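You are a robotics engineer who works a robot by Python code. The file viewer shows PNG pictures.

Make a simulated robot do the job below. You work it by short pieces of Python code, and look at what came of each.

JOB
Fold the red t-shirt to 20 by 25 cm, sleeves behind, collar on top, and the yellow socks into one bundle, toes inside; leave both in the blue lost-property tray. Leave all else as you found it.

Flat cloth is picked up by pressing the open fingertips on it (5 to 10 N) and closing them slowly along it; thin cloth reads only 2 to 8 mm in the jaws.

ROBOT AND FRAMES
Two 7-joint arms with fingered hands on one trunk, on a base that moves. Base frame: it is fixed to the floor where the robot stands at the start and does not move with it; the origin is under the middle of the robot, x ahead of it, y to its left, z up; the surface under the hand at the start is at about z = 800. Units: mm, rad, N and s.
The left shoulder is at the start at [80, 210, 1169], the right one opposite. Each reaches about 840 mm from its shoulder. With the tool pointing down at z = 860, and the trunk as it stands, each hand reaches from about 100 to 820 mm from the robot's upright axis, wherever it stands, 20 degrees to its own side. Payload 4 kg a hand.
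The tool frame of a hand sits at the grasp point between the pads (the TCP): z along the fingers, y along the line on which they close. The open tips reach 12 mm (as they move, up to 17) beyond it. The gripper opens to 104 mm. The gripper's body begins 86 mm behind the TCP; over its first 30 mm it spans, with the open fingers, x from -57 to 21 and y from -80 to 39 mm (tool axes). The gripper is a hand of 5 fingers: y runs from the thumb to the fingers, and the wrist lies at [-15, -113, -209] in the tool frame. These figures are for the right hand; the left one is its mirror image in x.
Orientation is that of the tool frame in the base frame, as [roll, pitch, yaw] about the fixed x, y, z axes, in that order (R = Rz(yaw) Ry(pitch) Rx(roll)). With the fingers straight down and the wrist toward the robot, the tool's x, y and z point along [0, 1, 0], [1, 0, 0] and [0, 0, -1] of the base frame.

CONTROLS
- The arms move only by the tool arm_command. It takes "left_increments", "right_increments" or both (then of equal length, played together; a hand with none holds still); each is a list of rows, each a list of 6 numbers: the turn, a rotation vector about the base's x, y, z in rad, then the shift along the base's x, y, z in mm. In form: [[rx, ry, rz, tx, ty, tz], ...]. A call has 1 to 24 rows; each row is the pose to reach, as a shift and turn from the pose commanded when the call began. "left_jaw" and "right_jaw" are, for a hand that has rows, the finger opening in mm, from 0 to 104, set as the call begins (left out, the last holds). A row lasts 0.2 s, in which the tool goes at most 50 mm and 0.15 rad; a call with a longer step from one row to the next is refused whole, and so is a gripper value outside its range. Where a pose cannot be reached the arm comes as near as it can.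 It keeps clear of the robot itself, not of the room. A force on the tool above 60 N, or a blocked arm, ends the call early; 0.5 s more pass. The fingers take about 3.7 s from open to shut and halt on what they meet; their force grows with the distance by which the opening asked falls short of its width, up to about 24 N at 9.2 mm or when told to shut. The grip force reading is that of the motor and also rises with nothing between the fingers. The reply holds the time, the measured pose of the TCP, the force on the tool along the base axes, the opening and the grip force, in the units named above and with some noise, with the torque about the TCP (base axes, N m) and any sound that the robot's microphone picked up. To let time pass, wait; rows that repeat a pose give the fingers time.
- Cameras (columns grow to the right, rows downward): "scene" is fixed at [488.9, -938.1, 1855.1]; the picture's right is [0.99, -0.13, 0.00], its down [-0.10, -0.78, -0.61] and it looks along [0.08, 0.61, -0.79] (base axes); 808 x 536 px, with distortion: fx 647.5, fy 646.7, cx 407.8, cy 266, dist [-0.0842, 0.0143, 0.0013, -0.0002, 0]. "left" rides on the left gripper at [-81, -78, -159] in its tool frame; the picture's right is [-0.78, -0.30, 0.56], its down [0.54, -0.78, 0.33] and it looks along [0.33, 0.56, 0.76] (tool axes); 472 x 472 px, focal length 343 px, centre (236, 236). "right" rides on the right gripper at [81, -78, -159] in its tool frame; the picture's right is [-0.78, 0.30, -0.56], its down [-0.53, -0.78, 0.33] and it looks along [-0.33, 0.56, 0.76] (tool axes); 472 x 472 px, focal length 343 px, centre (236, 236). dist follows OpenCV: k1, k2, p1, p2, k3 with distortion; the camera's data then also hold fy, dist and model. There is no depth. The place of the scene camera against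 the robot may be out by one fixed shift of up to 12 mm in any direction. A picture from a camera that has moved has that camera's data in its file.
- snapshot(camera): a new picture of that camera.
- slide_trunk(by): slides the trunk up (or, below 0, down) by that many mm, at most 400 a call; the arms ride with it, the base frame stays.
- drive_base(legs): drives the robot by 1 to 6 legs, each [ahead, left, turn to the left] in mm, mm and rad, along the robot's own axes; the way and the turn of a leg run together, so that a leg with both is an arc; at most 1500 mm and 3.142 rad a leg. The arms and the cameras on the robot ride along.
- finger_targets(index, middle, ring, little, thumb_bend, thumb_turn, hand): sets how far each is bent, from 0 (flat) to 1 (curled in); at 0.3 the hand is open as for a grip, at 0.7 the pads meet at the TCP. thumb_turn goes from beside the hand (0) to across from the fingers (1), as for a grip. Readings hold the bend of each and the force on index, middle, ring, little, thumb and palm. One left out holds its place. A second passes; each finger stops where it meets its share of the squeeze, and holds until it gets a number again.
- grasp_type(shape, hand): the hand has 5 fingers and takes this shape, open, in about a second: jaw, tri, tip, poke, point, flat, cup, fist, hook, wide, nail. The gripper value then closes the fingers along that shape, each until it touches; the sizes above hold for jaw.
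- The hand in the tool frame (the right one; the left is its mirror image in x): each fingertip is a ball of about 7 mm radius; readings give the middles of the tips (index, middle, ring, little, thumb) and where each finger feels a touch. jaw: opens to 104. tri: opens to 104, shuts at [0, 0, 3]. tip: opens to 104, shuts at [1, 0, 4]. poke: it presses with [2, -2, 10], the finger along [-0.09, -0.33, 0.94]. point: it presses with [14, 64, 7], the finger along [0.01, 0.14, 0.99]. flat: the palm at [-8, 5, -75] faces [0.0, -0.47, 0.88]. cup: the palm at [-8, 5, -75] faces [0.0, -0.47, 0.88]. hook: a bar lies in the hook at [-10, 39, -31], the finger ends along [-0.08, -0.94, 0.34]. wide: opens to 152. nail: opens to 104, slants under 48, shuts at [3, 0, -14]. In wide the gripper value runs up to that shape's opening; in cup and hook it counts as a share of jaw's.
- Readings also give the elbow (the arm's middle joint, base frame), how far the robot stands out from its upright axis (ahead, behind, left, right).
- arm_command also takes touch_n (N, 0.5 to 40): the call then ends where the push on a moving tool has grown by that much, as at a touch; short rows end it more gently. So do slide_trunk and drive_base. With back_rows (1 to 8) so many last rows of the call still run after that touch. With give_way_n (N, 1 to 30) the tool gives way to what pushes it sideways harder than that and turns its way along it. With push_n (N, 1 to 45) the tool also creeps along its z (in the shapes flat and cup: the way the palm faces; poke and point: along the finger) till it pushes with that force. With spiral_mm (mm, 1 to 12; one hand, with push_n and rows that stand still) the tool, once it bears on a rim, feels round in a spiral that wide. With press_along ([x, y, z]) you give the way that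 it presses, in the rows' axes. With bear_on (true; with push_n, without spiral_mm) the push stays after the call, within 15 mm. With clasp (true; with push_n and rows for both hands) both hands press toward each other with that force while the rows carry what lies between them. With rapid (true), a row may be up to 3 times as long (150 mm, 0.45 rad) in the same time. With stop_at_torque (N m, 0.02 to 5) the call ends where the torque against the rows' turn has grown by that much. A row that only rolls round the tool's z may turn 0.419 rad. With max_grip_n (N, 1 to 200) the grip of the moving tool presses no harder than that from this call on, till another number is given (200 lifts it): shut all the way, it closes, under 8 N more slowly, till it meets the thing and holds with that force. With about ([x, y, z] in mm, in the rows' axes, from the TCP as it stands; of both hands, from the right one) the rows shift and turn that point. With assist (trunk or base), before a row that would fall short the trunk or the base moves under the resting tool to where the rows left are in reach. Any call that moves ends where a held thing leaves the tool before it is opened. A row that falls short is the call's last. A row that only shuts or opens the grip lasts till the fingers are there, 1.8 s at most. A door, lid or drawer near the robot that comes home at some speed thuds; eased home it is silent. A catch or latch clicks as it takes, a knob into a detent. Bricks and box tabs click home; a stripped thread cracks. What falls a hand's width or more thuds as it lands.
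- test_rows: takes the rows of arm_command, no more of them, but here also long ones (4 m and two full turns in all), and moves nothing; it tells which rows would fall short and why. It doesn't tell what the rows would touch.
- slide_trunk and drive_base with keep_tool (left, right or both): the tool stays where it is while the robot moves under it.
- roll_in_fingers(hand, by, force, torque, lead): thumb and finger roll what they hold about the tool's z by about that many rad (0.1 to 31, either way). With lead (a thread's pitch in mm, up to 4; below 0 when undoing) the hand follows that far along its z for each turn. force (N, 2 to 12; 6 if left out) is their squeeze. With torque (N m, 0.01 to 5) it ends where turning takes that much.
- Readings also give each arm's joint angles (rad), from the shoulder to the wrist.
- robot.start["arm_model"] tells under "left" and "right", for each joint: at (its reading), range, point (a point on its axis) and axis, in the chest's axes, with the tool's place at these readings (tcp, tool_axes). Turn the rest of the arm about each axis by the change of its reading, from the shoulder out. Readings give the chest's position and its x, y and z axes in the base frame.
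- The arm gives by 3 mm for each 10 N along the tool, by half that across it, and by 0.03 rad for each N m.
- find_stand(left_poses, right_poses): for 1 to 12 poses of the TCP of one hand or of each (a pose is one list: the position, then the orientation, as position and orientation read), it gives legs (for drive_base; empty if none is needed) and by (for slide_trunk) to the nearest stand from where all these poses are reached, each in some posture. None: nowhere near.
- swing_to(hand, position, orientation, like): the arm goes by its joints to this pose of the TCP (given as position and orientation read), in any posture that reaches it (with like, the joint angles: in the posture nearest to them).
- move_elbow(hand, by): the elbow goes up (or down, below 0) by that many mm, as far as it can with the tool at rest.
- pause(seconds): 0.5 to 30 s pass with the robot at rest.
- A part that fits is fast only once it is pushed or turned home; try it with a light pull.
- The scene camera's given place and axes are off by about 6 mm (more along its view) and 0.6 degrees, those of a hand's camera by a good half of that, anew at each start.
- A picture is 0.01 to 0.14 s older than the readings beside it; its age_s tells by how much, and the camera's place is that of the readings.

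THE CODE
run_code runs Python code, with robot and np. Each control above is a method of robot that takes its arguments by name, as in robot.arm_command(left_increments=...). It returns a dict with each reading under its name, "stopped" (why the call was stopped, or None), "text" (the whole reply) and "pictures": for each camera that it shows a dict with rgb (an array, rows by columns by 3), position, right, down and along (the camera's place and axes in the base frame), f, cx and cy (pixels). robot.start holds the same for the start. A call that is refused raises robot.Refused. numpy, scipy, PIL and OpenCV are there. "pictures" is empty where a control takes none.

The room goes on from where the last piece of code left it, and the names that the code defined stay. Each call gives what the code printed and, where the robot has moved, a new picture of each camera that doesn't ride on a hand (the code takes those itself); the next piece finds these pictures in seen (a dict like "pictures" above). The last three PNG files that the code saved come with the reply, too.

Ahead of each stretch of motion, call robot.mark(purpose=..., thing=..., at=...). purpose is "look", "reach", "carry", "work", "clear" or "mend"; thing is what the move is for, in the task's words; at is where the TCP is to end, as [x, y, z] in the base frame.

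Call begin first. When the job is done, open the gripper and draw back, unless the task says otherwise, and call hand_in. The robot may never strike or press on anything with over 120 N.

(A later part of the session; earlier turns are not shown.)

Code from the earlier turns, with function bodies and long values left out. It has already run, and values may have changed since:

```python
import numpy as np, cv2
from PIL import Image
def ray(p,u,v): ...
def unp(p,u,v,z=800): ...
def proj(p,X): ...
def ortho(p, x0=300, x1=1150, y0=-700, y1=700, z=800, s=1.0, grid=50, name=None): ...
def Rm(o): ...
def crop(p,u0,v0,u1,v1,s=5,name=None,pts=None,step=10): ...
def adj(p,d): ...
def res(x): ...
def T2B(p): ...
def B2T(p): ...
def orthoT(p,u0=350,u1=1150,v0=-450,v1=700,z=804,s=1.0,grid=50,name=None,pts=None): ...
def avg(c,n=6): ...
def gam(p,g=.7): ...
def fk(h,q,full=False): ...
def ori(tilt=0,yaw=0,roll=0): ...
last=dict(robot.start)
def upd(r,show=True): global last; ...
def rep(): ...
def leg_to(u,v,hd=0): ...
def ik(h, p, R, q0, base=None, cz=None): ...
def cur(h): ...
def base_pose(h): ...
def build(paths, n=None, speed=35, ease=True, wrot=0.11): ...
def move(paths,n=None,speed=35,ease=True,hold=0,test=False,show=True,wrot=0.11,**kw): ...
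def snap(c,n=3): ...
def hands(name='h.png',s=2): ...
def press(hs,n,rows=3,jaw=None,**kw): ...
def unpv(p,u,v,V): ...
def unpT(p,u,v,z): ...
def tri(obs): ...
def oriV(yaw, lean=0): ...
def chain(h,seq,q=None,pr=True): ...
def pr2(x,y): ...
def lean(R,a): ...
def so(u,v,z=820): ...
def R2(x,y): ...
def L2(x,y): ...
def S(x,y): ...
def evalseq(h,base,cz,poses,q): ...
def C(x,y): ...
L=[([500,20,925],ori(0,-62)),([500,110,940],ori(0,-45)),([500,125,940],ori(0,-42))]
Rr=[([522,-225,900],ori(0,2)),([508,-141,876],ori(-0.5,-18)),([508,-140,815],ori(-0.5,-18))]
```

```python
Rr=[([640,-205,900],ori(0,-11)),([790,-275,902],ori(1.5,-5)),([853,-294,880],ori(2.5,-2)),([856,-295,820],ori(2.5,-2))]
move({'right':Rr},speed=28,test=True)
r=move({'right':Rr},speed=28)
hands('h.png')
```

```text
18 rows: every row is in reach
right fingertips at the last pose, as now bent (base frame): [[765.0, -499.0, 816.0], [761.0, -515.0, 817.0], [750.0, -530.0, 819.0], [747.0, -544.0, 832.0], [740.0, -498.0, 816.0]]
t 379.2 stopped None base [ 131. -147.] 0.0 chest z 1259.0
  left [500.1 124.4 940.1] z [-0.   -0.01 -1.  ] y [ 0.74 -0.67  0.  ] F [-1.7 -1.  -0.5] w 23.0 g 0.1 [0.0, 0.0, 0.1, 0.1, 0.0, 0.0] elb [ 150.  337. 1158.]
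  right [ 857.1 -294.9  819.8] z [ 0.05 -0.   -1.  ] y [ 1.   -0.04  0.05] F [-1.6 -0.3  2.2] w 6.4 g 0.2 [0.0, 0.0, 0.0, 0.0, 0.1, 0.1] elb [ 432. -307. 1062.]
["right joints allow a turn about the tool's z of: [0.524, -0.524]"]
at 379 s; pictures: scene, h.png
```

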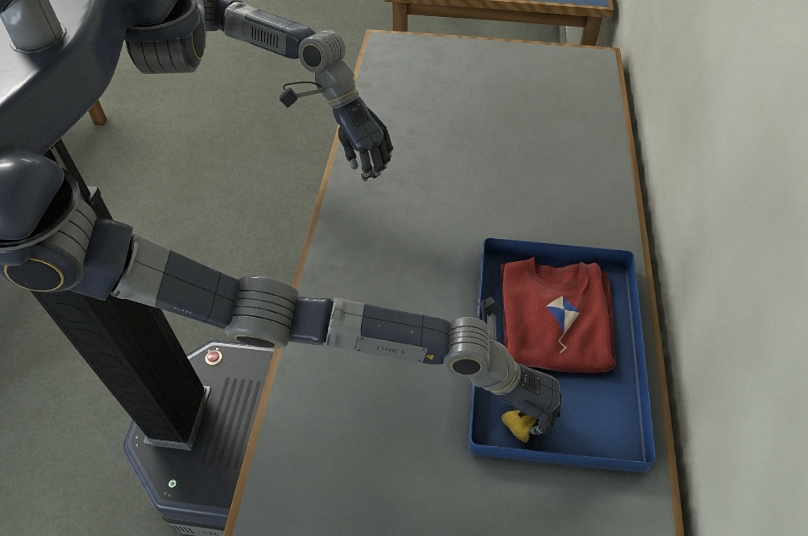

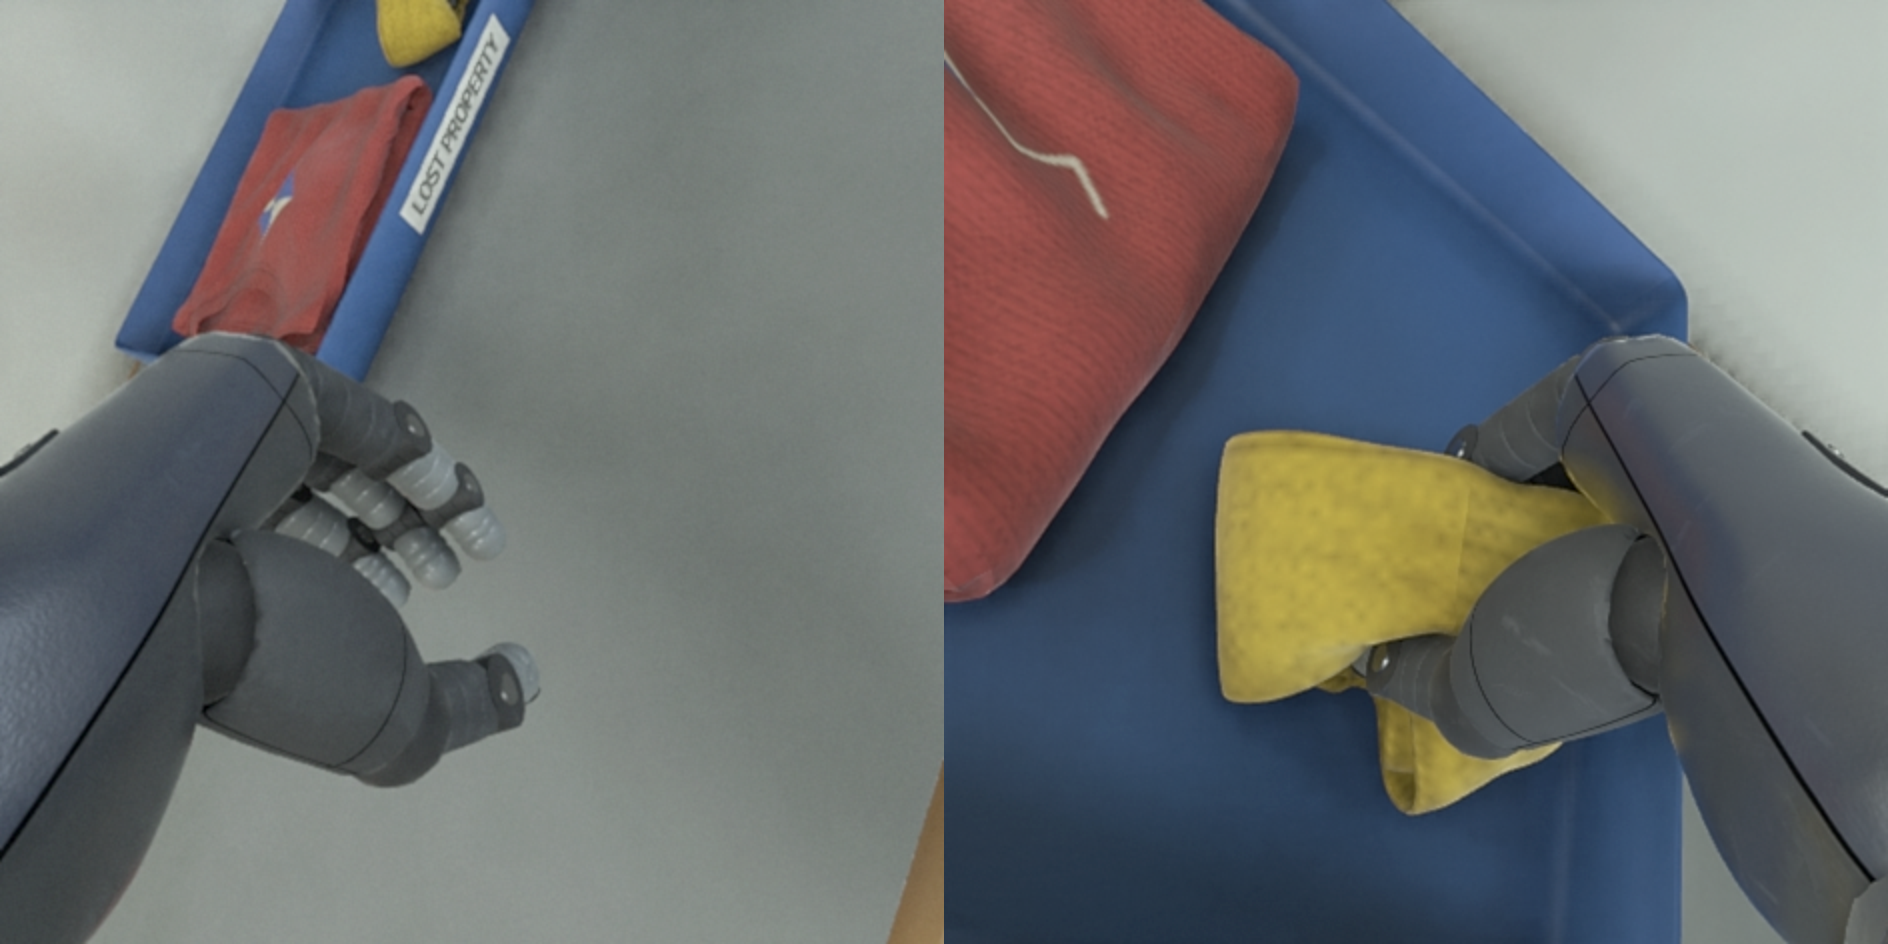

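```python
robot.mark(purpose='clear',thing='bundle of yellow socks',at=list(T2B([850,-295,905])))
r=move({'right':[([856,-295,820],None)]},n=1,hold=12,right_jaw=96,show=False)
print(last['right_width'])
hands('h0.png')
r=move({'right':[([854,-295,860],None),([848,-296,905],None)]},n=5)
hands('h.png')
p=snap('scene',4)
crop(p,460,350,620,480,7,'c.png')
```

```text
["right joints allow a turn about the tool's z of: [0.524, -0.524]"]
97.2
t 384.5 stopped None base [ 131. -147.] 0.0 chest z 1259.0
  left [500.1 124.4 940. ] z [-0.   -0.01 -1.  ] y [ 0.74 -0.67  0.  ] F [-1.5 -0.7 -0.7] w 23.0 g 0.1 [0.0, 0.0, 0.0, 0.0, 0.1, 0.0] elb [ 150.  337. 1157.]
  right [ 848.  -296.7  904.9] z [ 0.05 -0.01 -1.  ] y [ 1.   -0.04  0.05] F [ 0.7  0.4 -1.3] w 96.3 g 0.0 [0.0, 0.1, 0.0, 0.0, 0.1, 0.0] elb [ 425. -295. 1058.]
["right joints allow a turn about the tool's z of: [1.047, -1.047]"]
at 385 s; pictures: scene, h0.png, h.png, c.png
```

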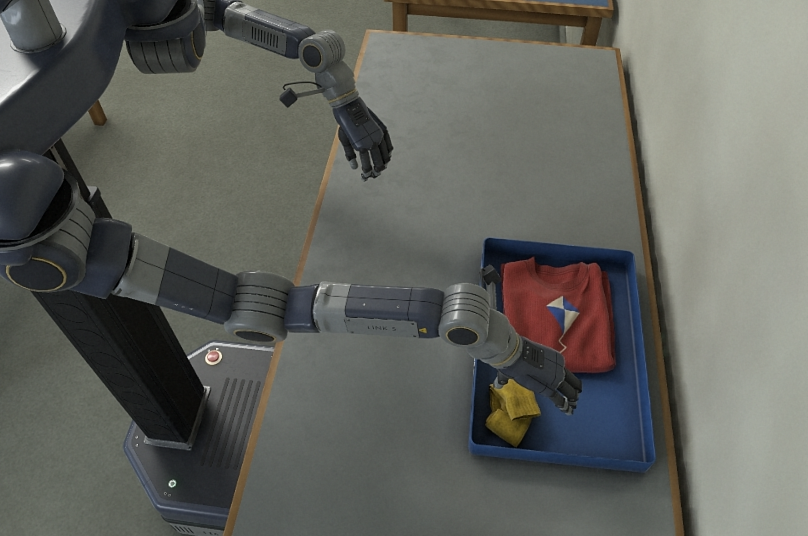

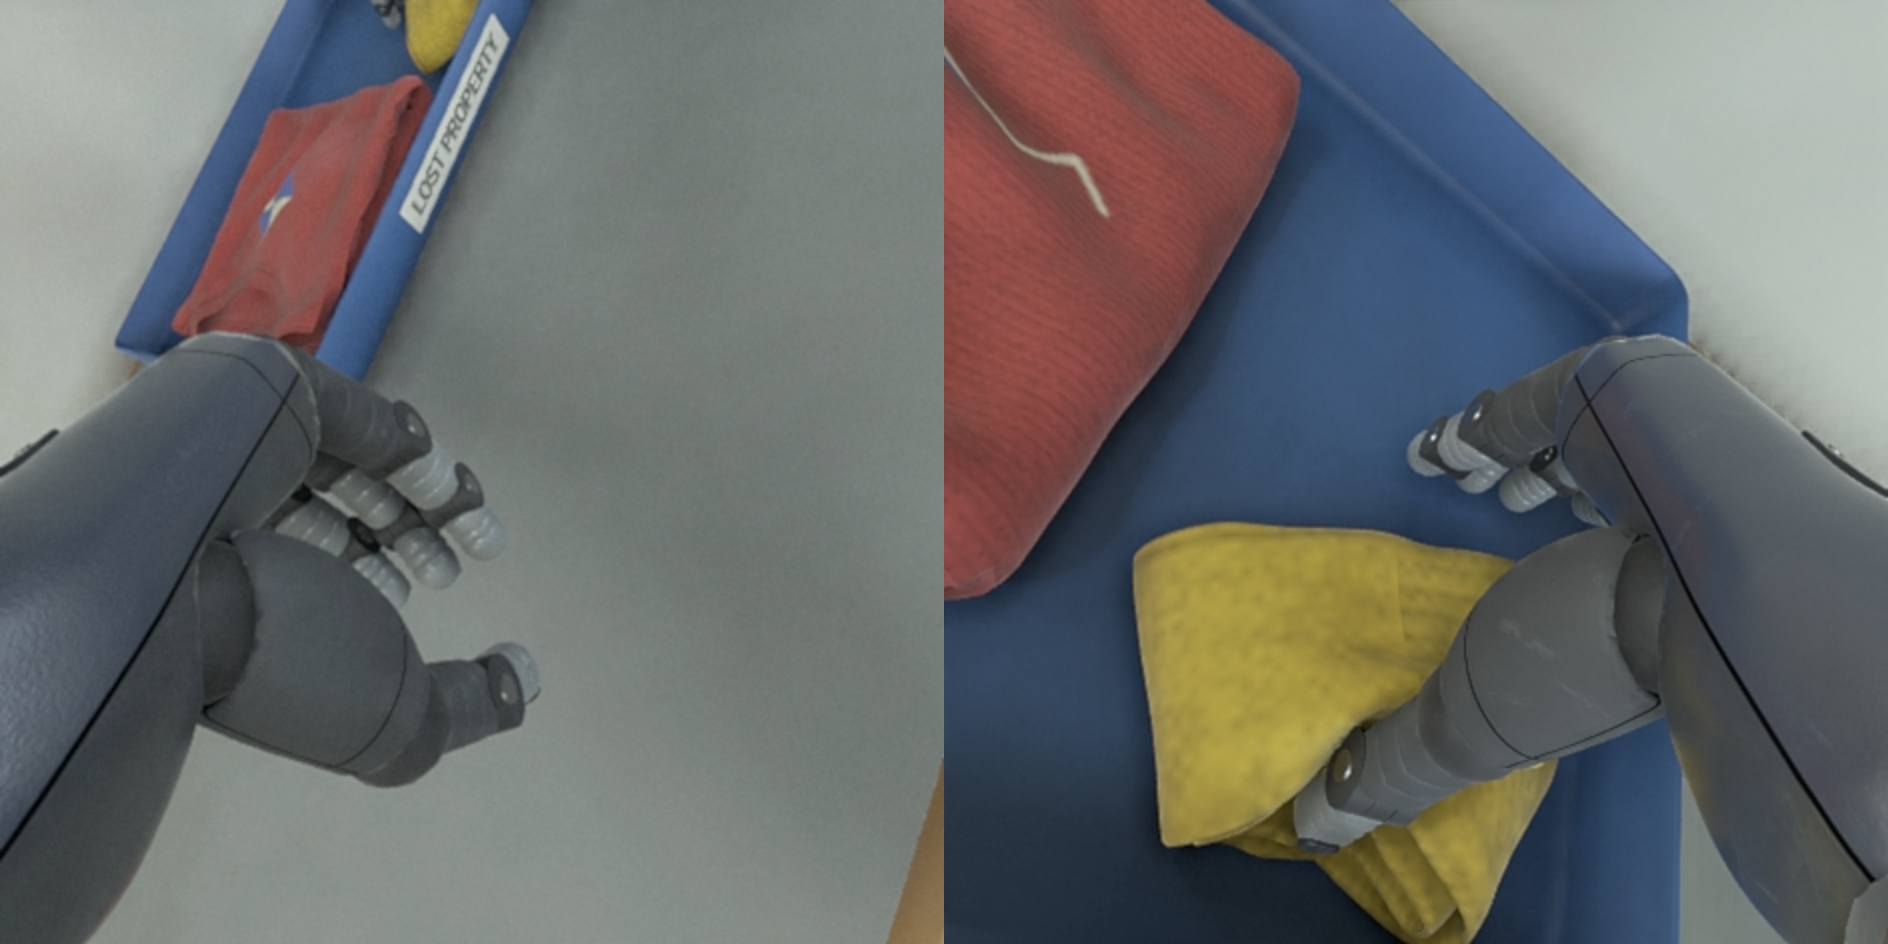

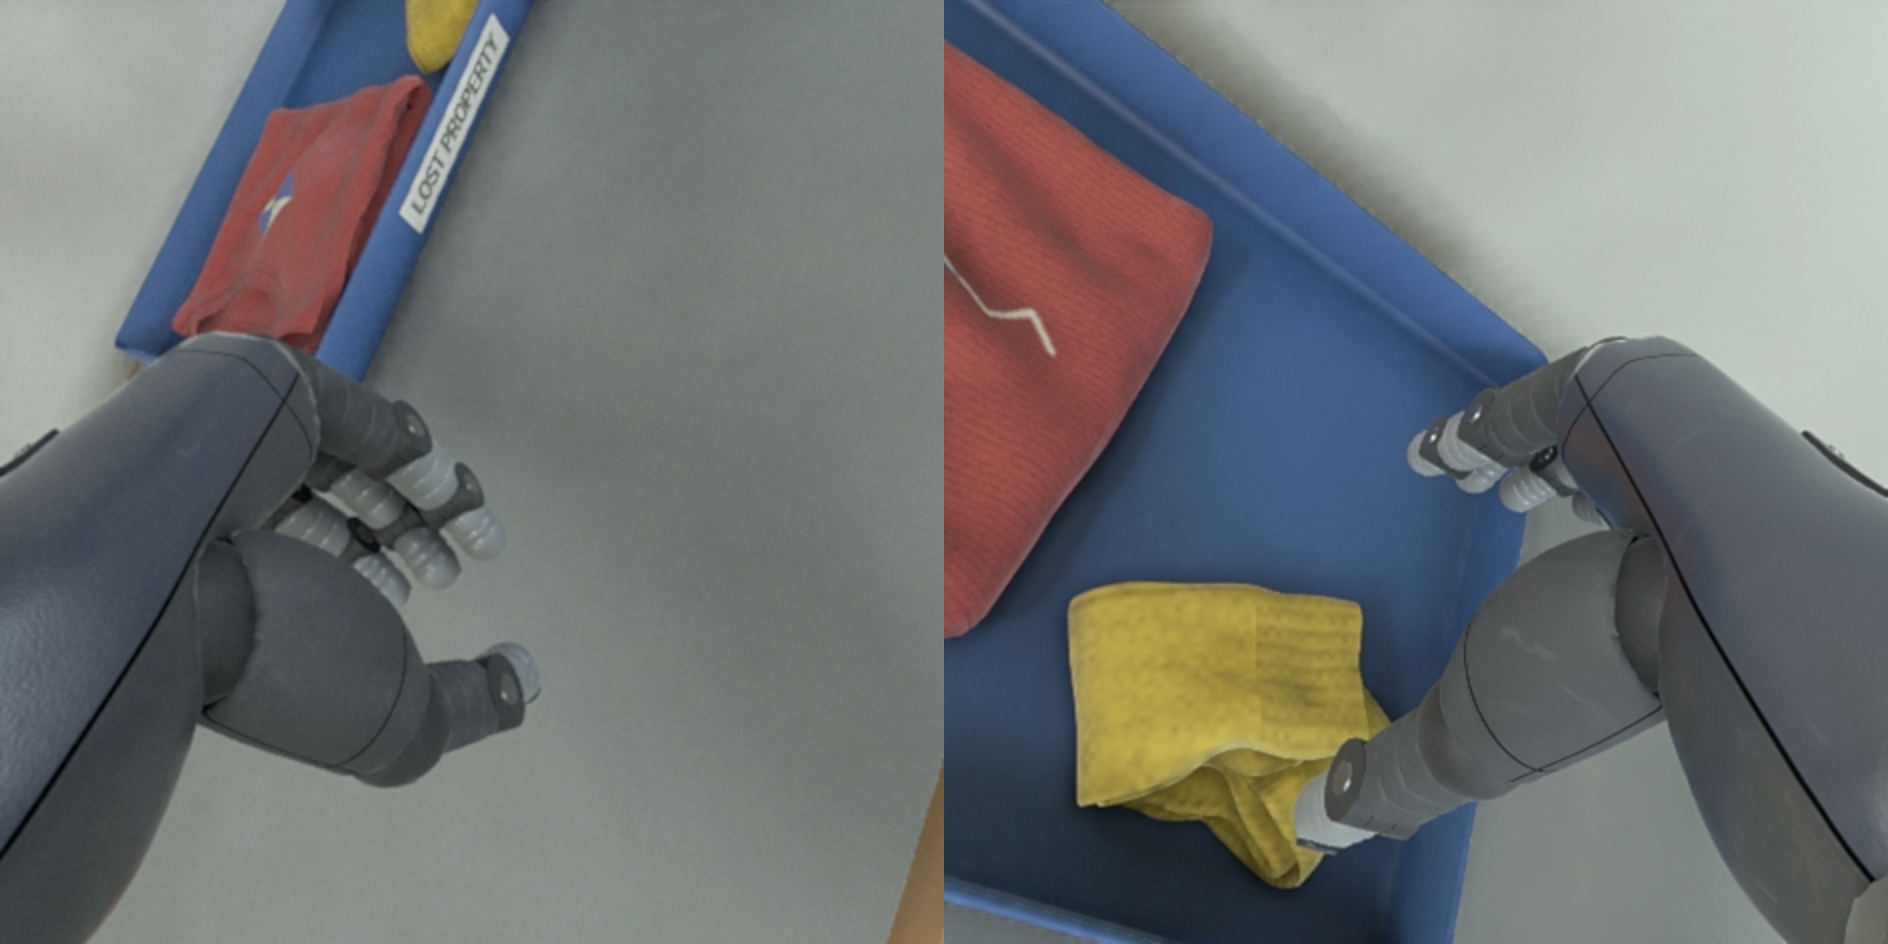

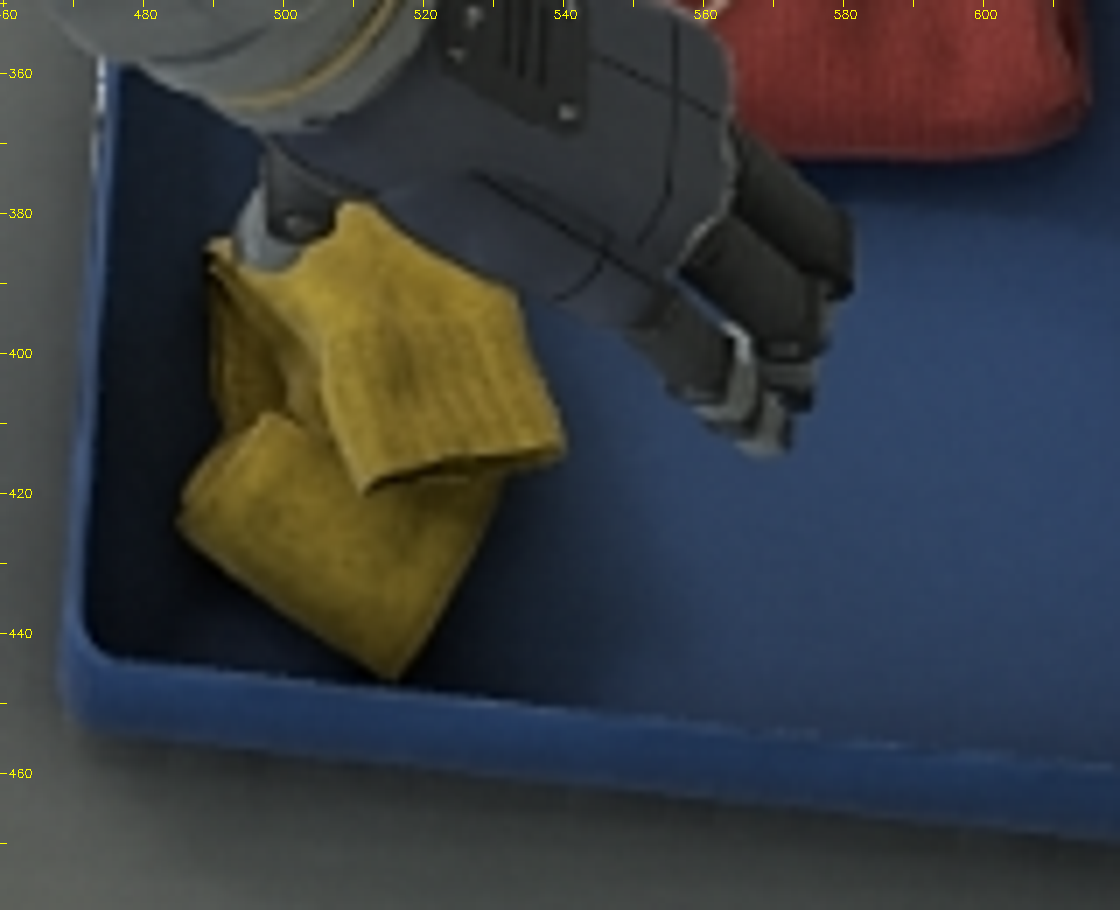

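```python
pr_=snap('right',5);p=snap('scene',6)
def C(x,y): return (p,460+x/7-.4,350+y/7-.4)
for n,o in {'cuff far':[C(565,450),R2(1361,605)],'fold2 near':[C(208,250),R2(1080,803)],'fold1 near':[C(180,520),R2(1295,885)],'rib far':[C(515,295),R2(1257,592)]}.items():
    X,e=tri(o);print(n,X.round(),np.round(e,1).tolist())
Image.fromarray(cv2.resize(gam(pr_,.7)['rgb'][275:460,50:240],(1140,1110),interpolation=cv2.INTER_CUBIC)).save('h.png')
ims=[orthoT(q,750,910,-380,-200,z=820,s=5,grid=20) for q in(gam(pr_,.8),gam(p,.7))]
Image.fromarray(np.hstack(ims)).save('o.png')
```

```text
cuff far [ 871. -312.  840.] [[-0.7, 0.2], [0.3, -1.6]]
fold2 near [ 784. -256.  816.] [[-1.1, -0.1], [1.8, -3.4]]
fold1 near [ 781. -331.  819.] [[-0.8, -0.1], [0.8, -2.2]]
rib far [ 857. -273.  840.] [[-1.2, 0.4], [0.6, -3.0]]
at 385 s; pictures: h.png, o.png
```

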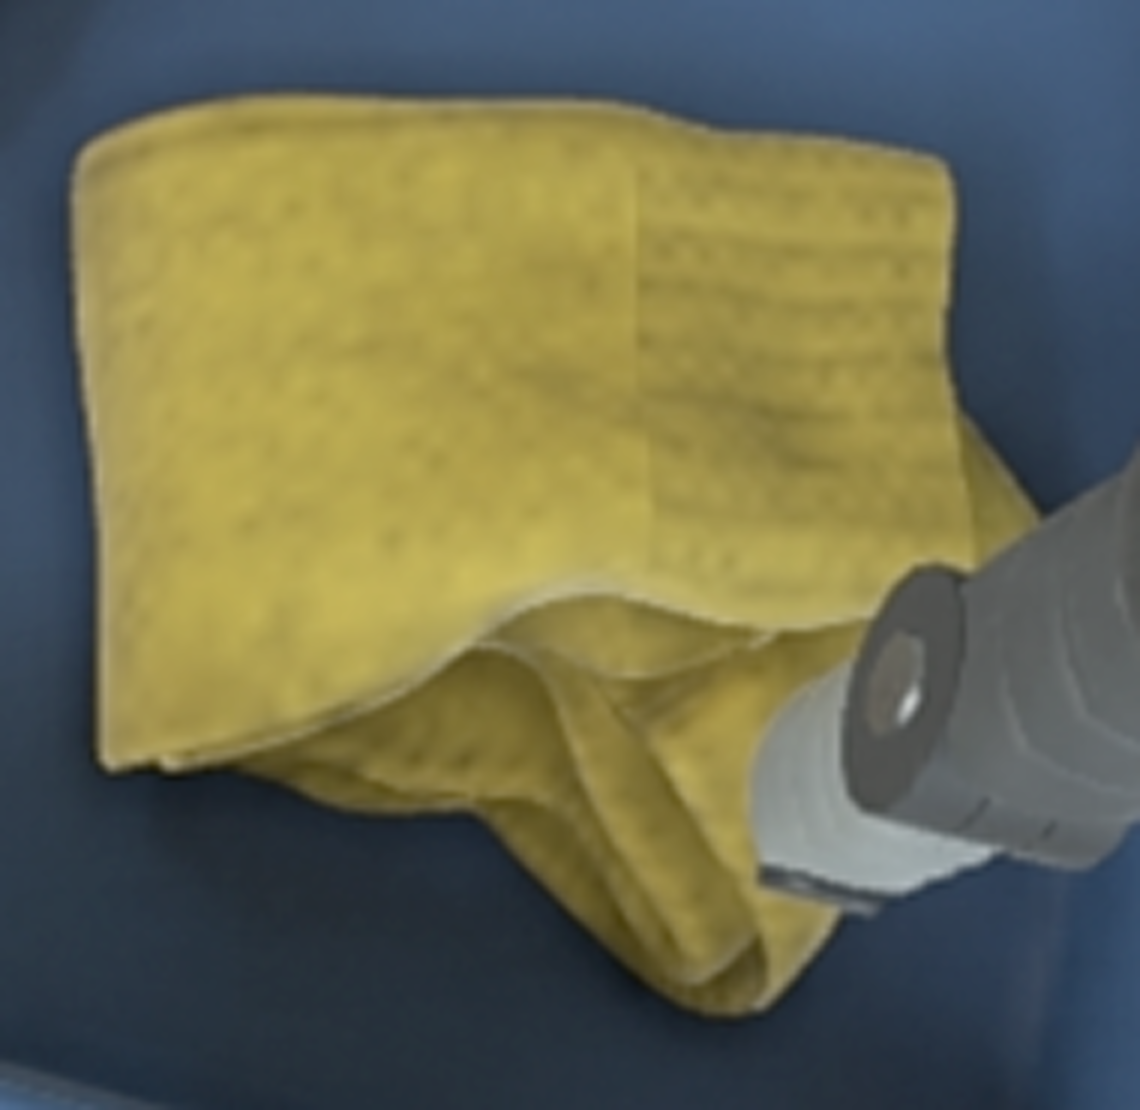

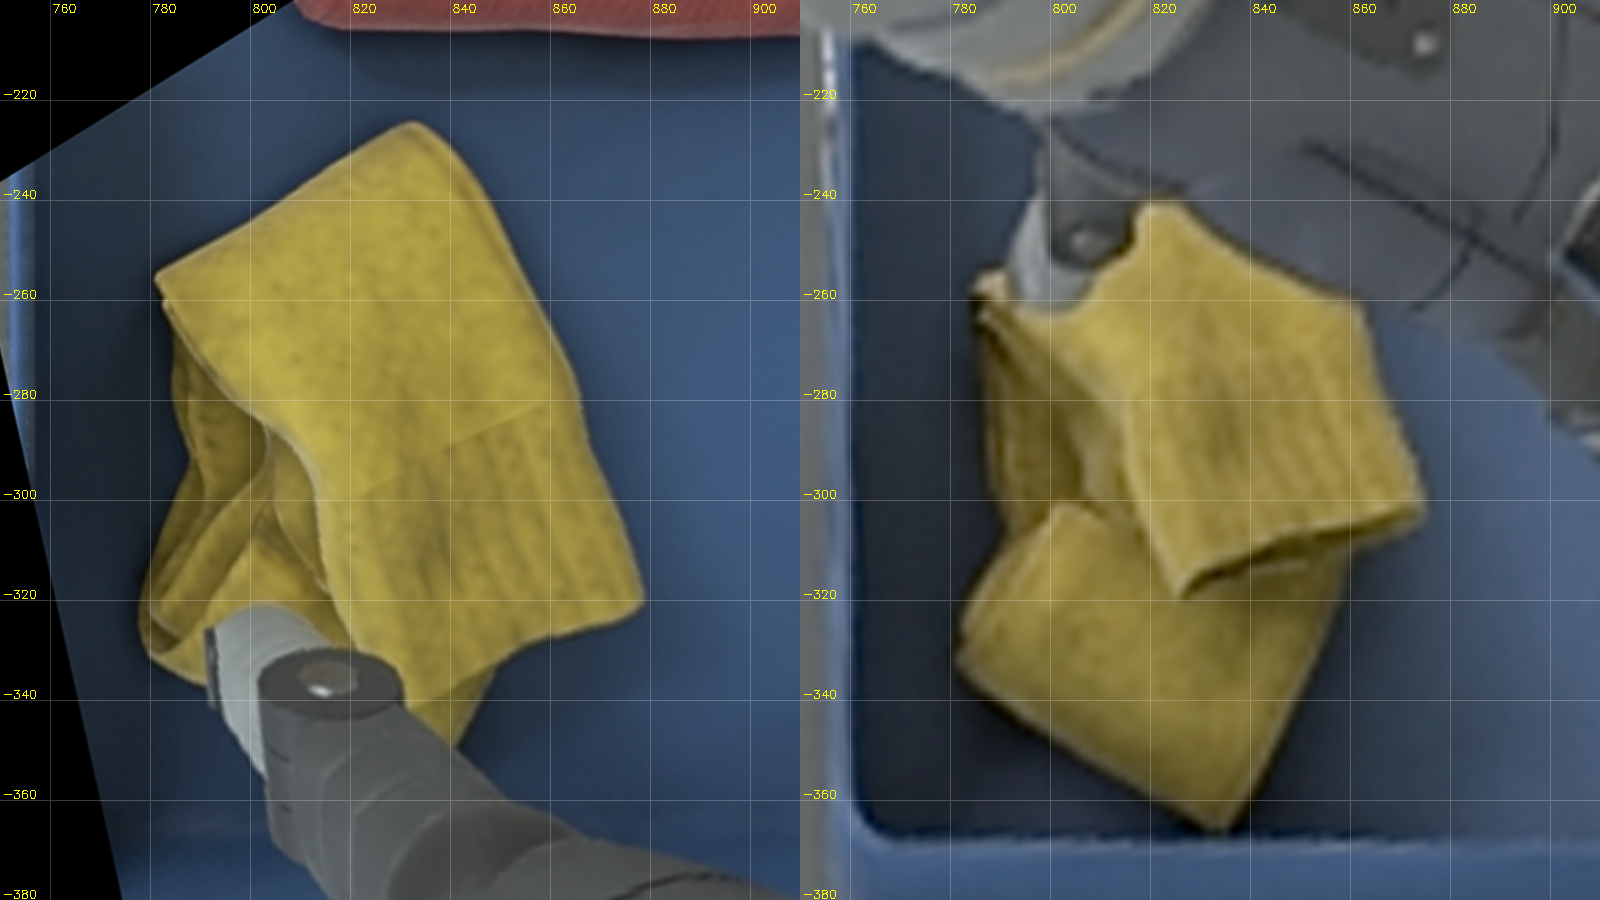

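```python
for pos,yw in(([820,-315,915],-70),([810,-315,915],-75),([830,-315,915],-62)):
    R=ori(0,yw);cam=B2T(T2B(pos)+R@np.array([81,-78,-159.]));print(pos,yw,cam.round())
    move({'right':[(pos,R)]},wrot=.13,test=True)
```

```text
[820, -315, 915] -70 [ 869. -214. 1074.]
12 rows: every row is in reach
right fingertips at the last pose, as now bent (base frame): [[725.0, -561.0, 910.0], [708.0, -568.0, 911.0], [692.0, -569.0, 915.0], [676.0, -570.0, 932.0], [709.0, -457.0, 912.0]]
[810, -315, 915] -75 [ 868. -219. 1074.]
12 rows: every row is in reach
right fingertips at the last pose, as now bent (base frame): [[711.0, -560.0, 910.0], [694.0, -565.0, 911.0], [678.0, -565.0, 915.0], [662.0, -564.0, 932.0], [704.0, -455.0, 912.0]]
[830, -315, 915] -62 [ 865. -208. 1074.]
11 rows: every row is in reach
right fingertips at the last pose, as now bent (base frame): [[741.0, -562.0, 910.0], [726.0, -571.0, 911.0], [710.0, -574.0, 915.0], [694.0, -577.0, 932.0], [711.0, -461.0, 912.0]]
at 385 s; pictures: scene
```

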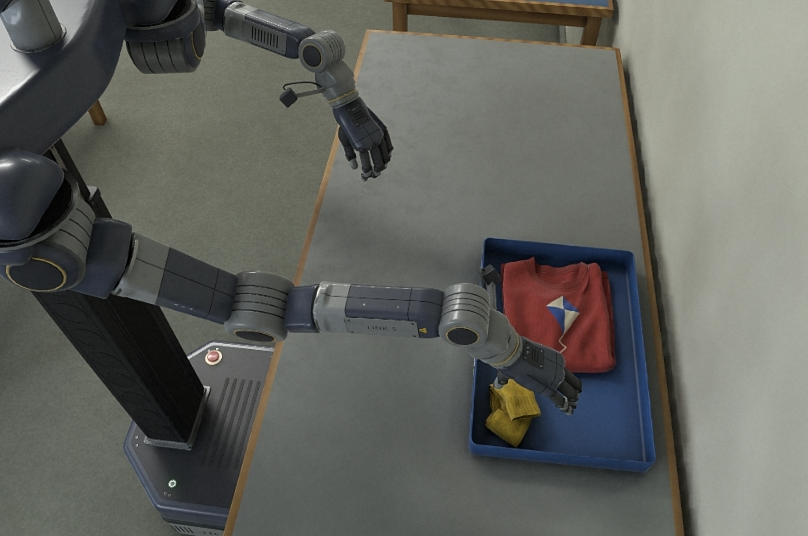

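```python
best=None
for pos,yw in(([850,-350,910],-70),([840,-350,910],-70),([830,-350,912],-72),([820,-340,915],-72)):
    R=ori(0,yw);rows,_=build({'right':[(pos,R)]},None,35,True,.13)
    t=robot.test_rows(**rows)['text']
    print(pos,yw,B2T(T2B(pos)+R@np.array([81,-78,-159.])).round(),t[:60])
    if t.startswith('every') and best is None: best=(pos,R)
robot.mark(purpose='look',thing='toes in the bundle of yellow socks',at=list(T2B(best[0])))
r=move({'right':[best]},wrot=.13)
pr2_=snap('right',5)
Image.fromarray(cv2.resize(gam(pr2_,.7)['rgb'],(1180,1180),interpolation=cv2.INTER_CUBIC)).save('h.png')
p=snap('scene',5)
ims=[orthoT(q,750,910,-380,-200,z=825,s=5,grid=20) for q in(gam(pr2_,.8),gam(p,.7))]
Image.fromarray(np.hstack(ims)).save('o.png')
```

```text
[850, -350, 910] -70 [ 899. -249. 1069.] right hand would fall short: row 11, 12 (row 11: joint 4 at 
[840, -350, 910] -70 [ 889. -249. 1069.] every row is in reach
right fingertips at the last pose, as 
[830, -350, 912] -72 [ 883. -251. 1071.] every row is in reach
right fingertips at the last pose, as 
[820, -340, 915] -72 [ 873. -241. 1074.] every row is in reach
right fingertips at the last pose, as 
t 387.4 stopped None base [ 131. -147.] 0.0 chest z 1259.0
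  left [500.1 124.4 940.1] z [-0.   -0.01 -1.  ] y [ 0.74 -0.67  0.  ] F [-1.6 -0.6 -0.7] w 23.0 g 0.1 [0.1, 0.0, 0.1, 0.0, 0.0, 0.0] elb [ 150.  337. 1158.]
  right [ 839.5 -350.6  910.3] z [ 0.   -0.01 -1.  ] y [ 0.34 -0.94  0.01] F [-0.3  0.4 -1.6] w 96.3 g 0.1 [0.0, 0.1, 0.0, 0.0, 0.0, 0.0] elb [ 491. -298. 1167.]
["right joints allow a turn about the tool's z of: [0.0, -2.094]"]
at 387 s; pictures: scene, h.png, o.png
```

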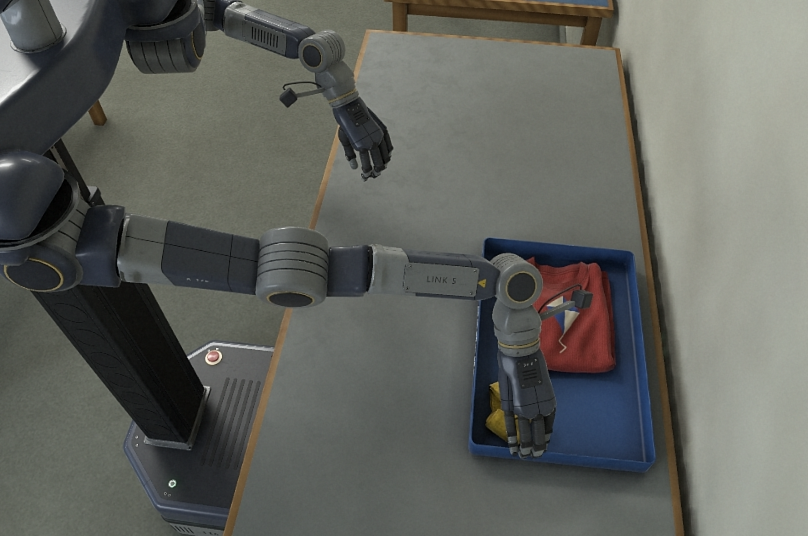

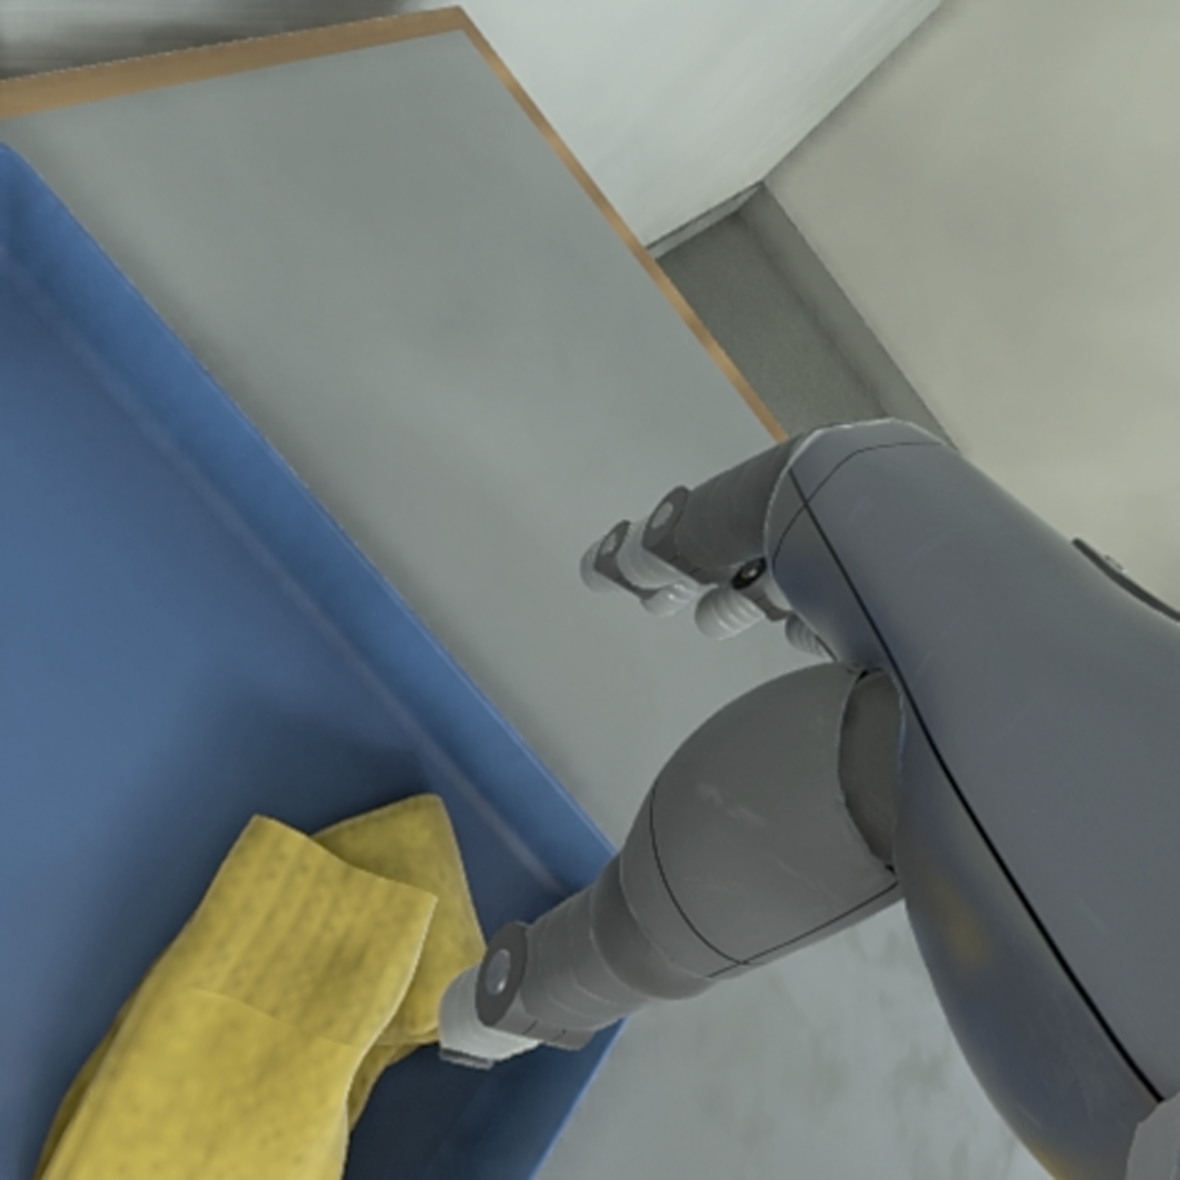

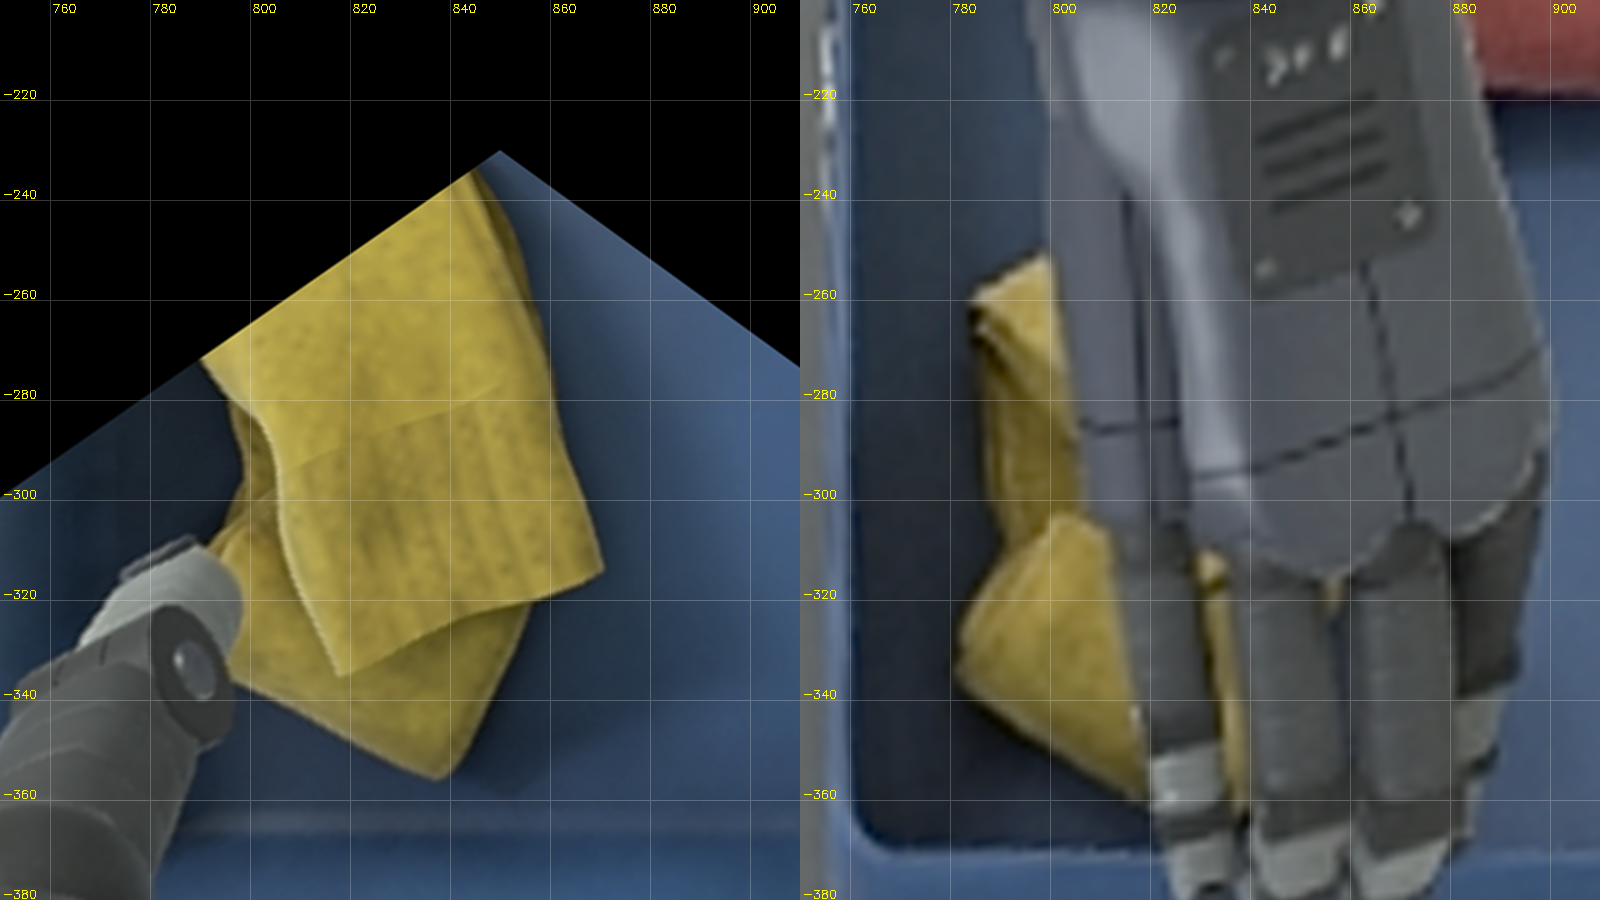

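```python
robot.mark(purpose='clear',thing='blue lost-property tray',at=list(T2B([520,-370,960])))
L=[([485,128,950],ori(0,-35)),([465,132,960],ori(0,-25))]
Rr=[([720,-355,945],ori(0,-38)),([520,-370,960],ori(0,0))]
move({'left':L,'right':Rr},speed=28,test=True)
r=move({'left':L,'right':Rr},speed=28,left_jaw=100,right_jaw=100)
p=snap('scene',8)
orthoT(gam(p,.8),730,1090,-410,100,z=822,s=2.4,grid=50,name='o.png')
def mask(p,z,fn):
    im=orthoT(p,730,1090,-410,100,z=z,s=2,grid=0).astype(int);m=fn(im).astype(np.uint8)
    m=cv2.morphologyEx(m,cv2.MORPH_OPEN,np.ones((3,3),np.uint8))
    c=max(cv2.findContours(m,cv2.RETR_EXTERNAL,cv2.CHAIN_APPROX_NONE)[0],key=cv2.contourArea)
    (x,y),(w,h),a=cv2.minAreaRect(c);return (round(730+x/2),round(100-y/2)),round(w/2),round(h/2),round(a,1),round(cv2.contourArea(c)/(w*h),2)
print('shirt',mask(p,822,lambda i:(i[...,0]>1.6*i[...,1])&(i[...,0]>1.6*i[...,2])&(i[...,0]>35)))
print('socks',mask(p,822,lambda i:(i[...,1]>1.7*i[...,2])&(i[...,0]>1.8*i[...,2])&(i[...,0]<1.5*i[...,1])&(i[...,0]>35)))
a=robot.start['pictures']['scene']['rgb']
Image.fromarray(np.hstack([a,p['rgb']])).save('c.png')
```

```text
15 rows: every row is in reach
left fingertips at the last pose, as now bent (base frame): [[494.0, -7.0, 956.0], [505.0, 7.0, 956.0], [516.0, 20.0, 959.0], [528.0, 29.0, 972.0], [468.0, 23.0, 957.0]]
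right fingertips at the last pose, as now bent (base frame): [[460.0, -497.0, 955.0], [460.0, -514.0, 956.0], [456.0, -530.0, 960.0], [451.0, -545.0, 977.0], [356.0, -475.0, 957.0]]
t 390.8 stopped None base [ 131. -147.] 0.0 chest z 1259.1
  left [465.2 131.2 959.4] z [-0. -0. -1.] y [ 0.91 -0.42 -0.  ] F [-1.2  1.3  0.3] w 100.5 g 0.1 [0.1, 0.0, 0.0, 0.1, 0.2, 0.1] elb [ 107.  337. 1203.]
  right [ 519.8 -370.4  960.4] z [ 0.   -0.01 -1.  ] y [ 1. -0.  0.] F [ 0.6 -0.4 -0.1] w 100.5 g 0.1 [0.0, 0.0, 0.0, 0.0, 0.0, 0.0] elb [ 192. -357.  959.]
["left joints allow a turn about the tool's z of: [3.665, -1.396]", "right joints allow a turn about the tool's z of: [4.014, -0.873]"]
shirt ((903, -89), 252, 214, 89.1, 0.89)
socks ((824, -292), 96, 120, 30.5, 0.67)
at 391 s; pictures: scene, o.png, c.png
```

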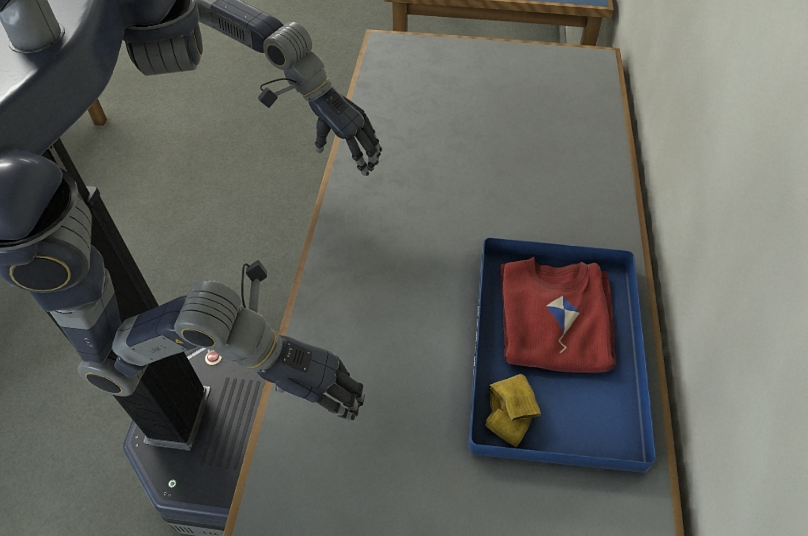

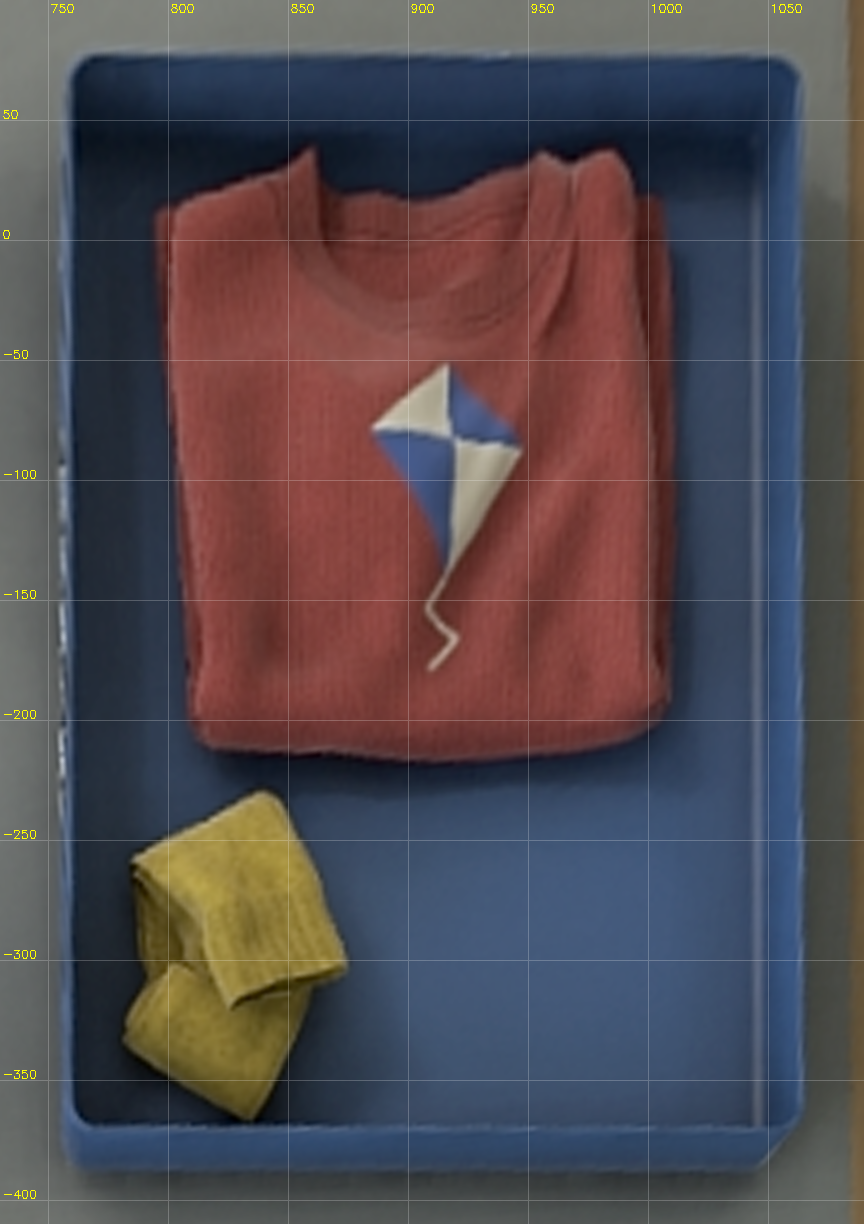

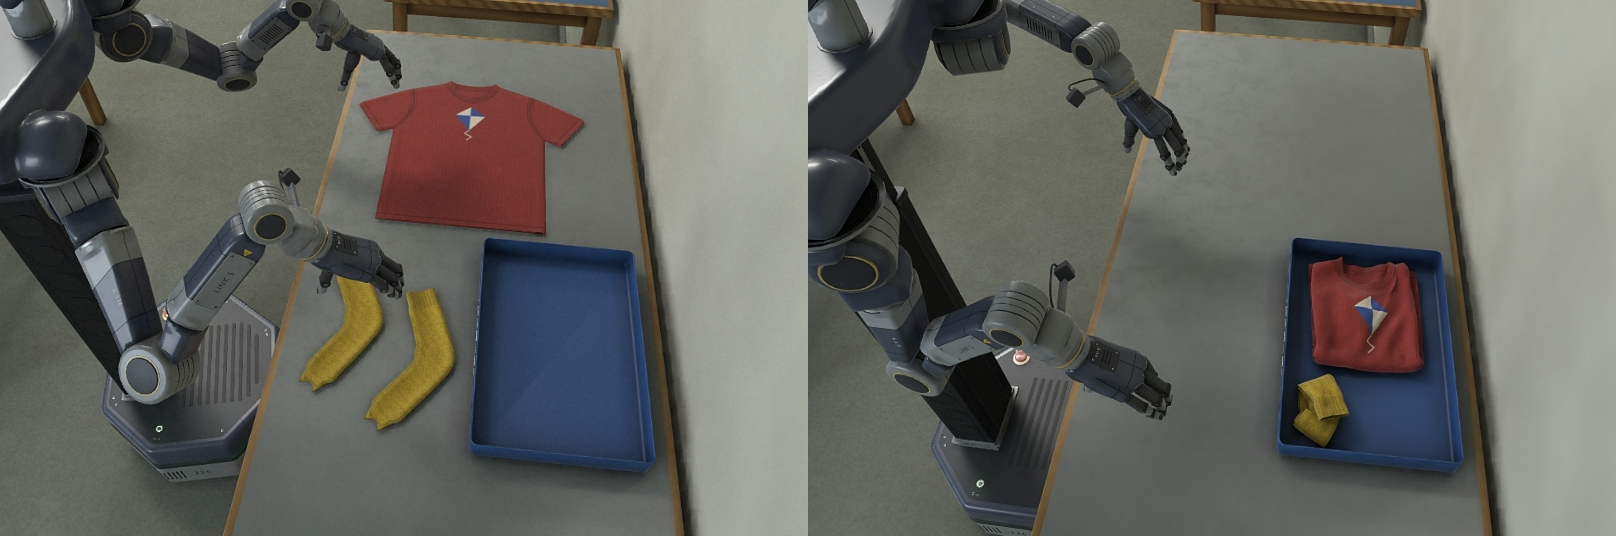

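Request:
hand_in()

```text
Handed in.
```

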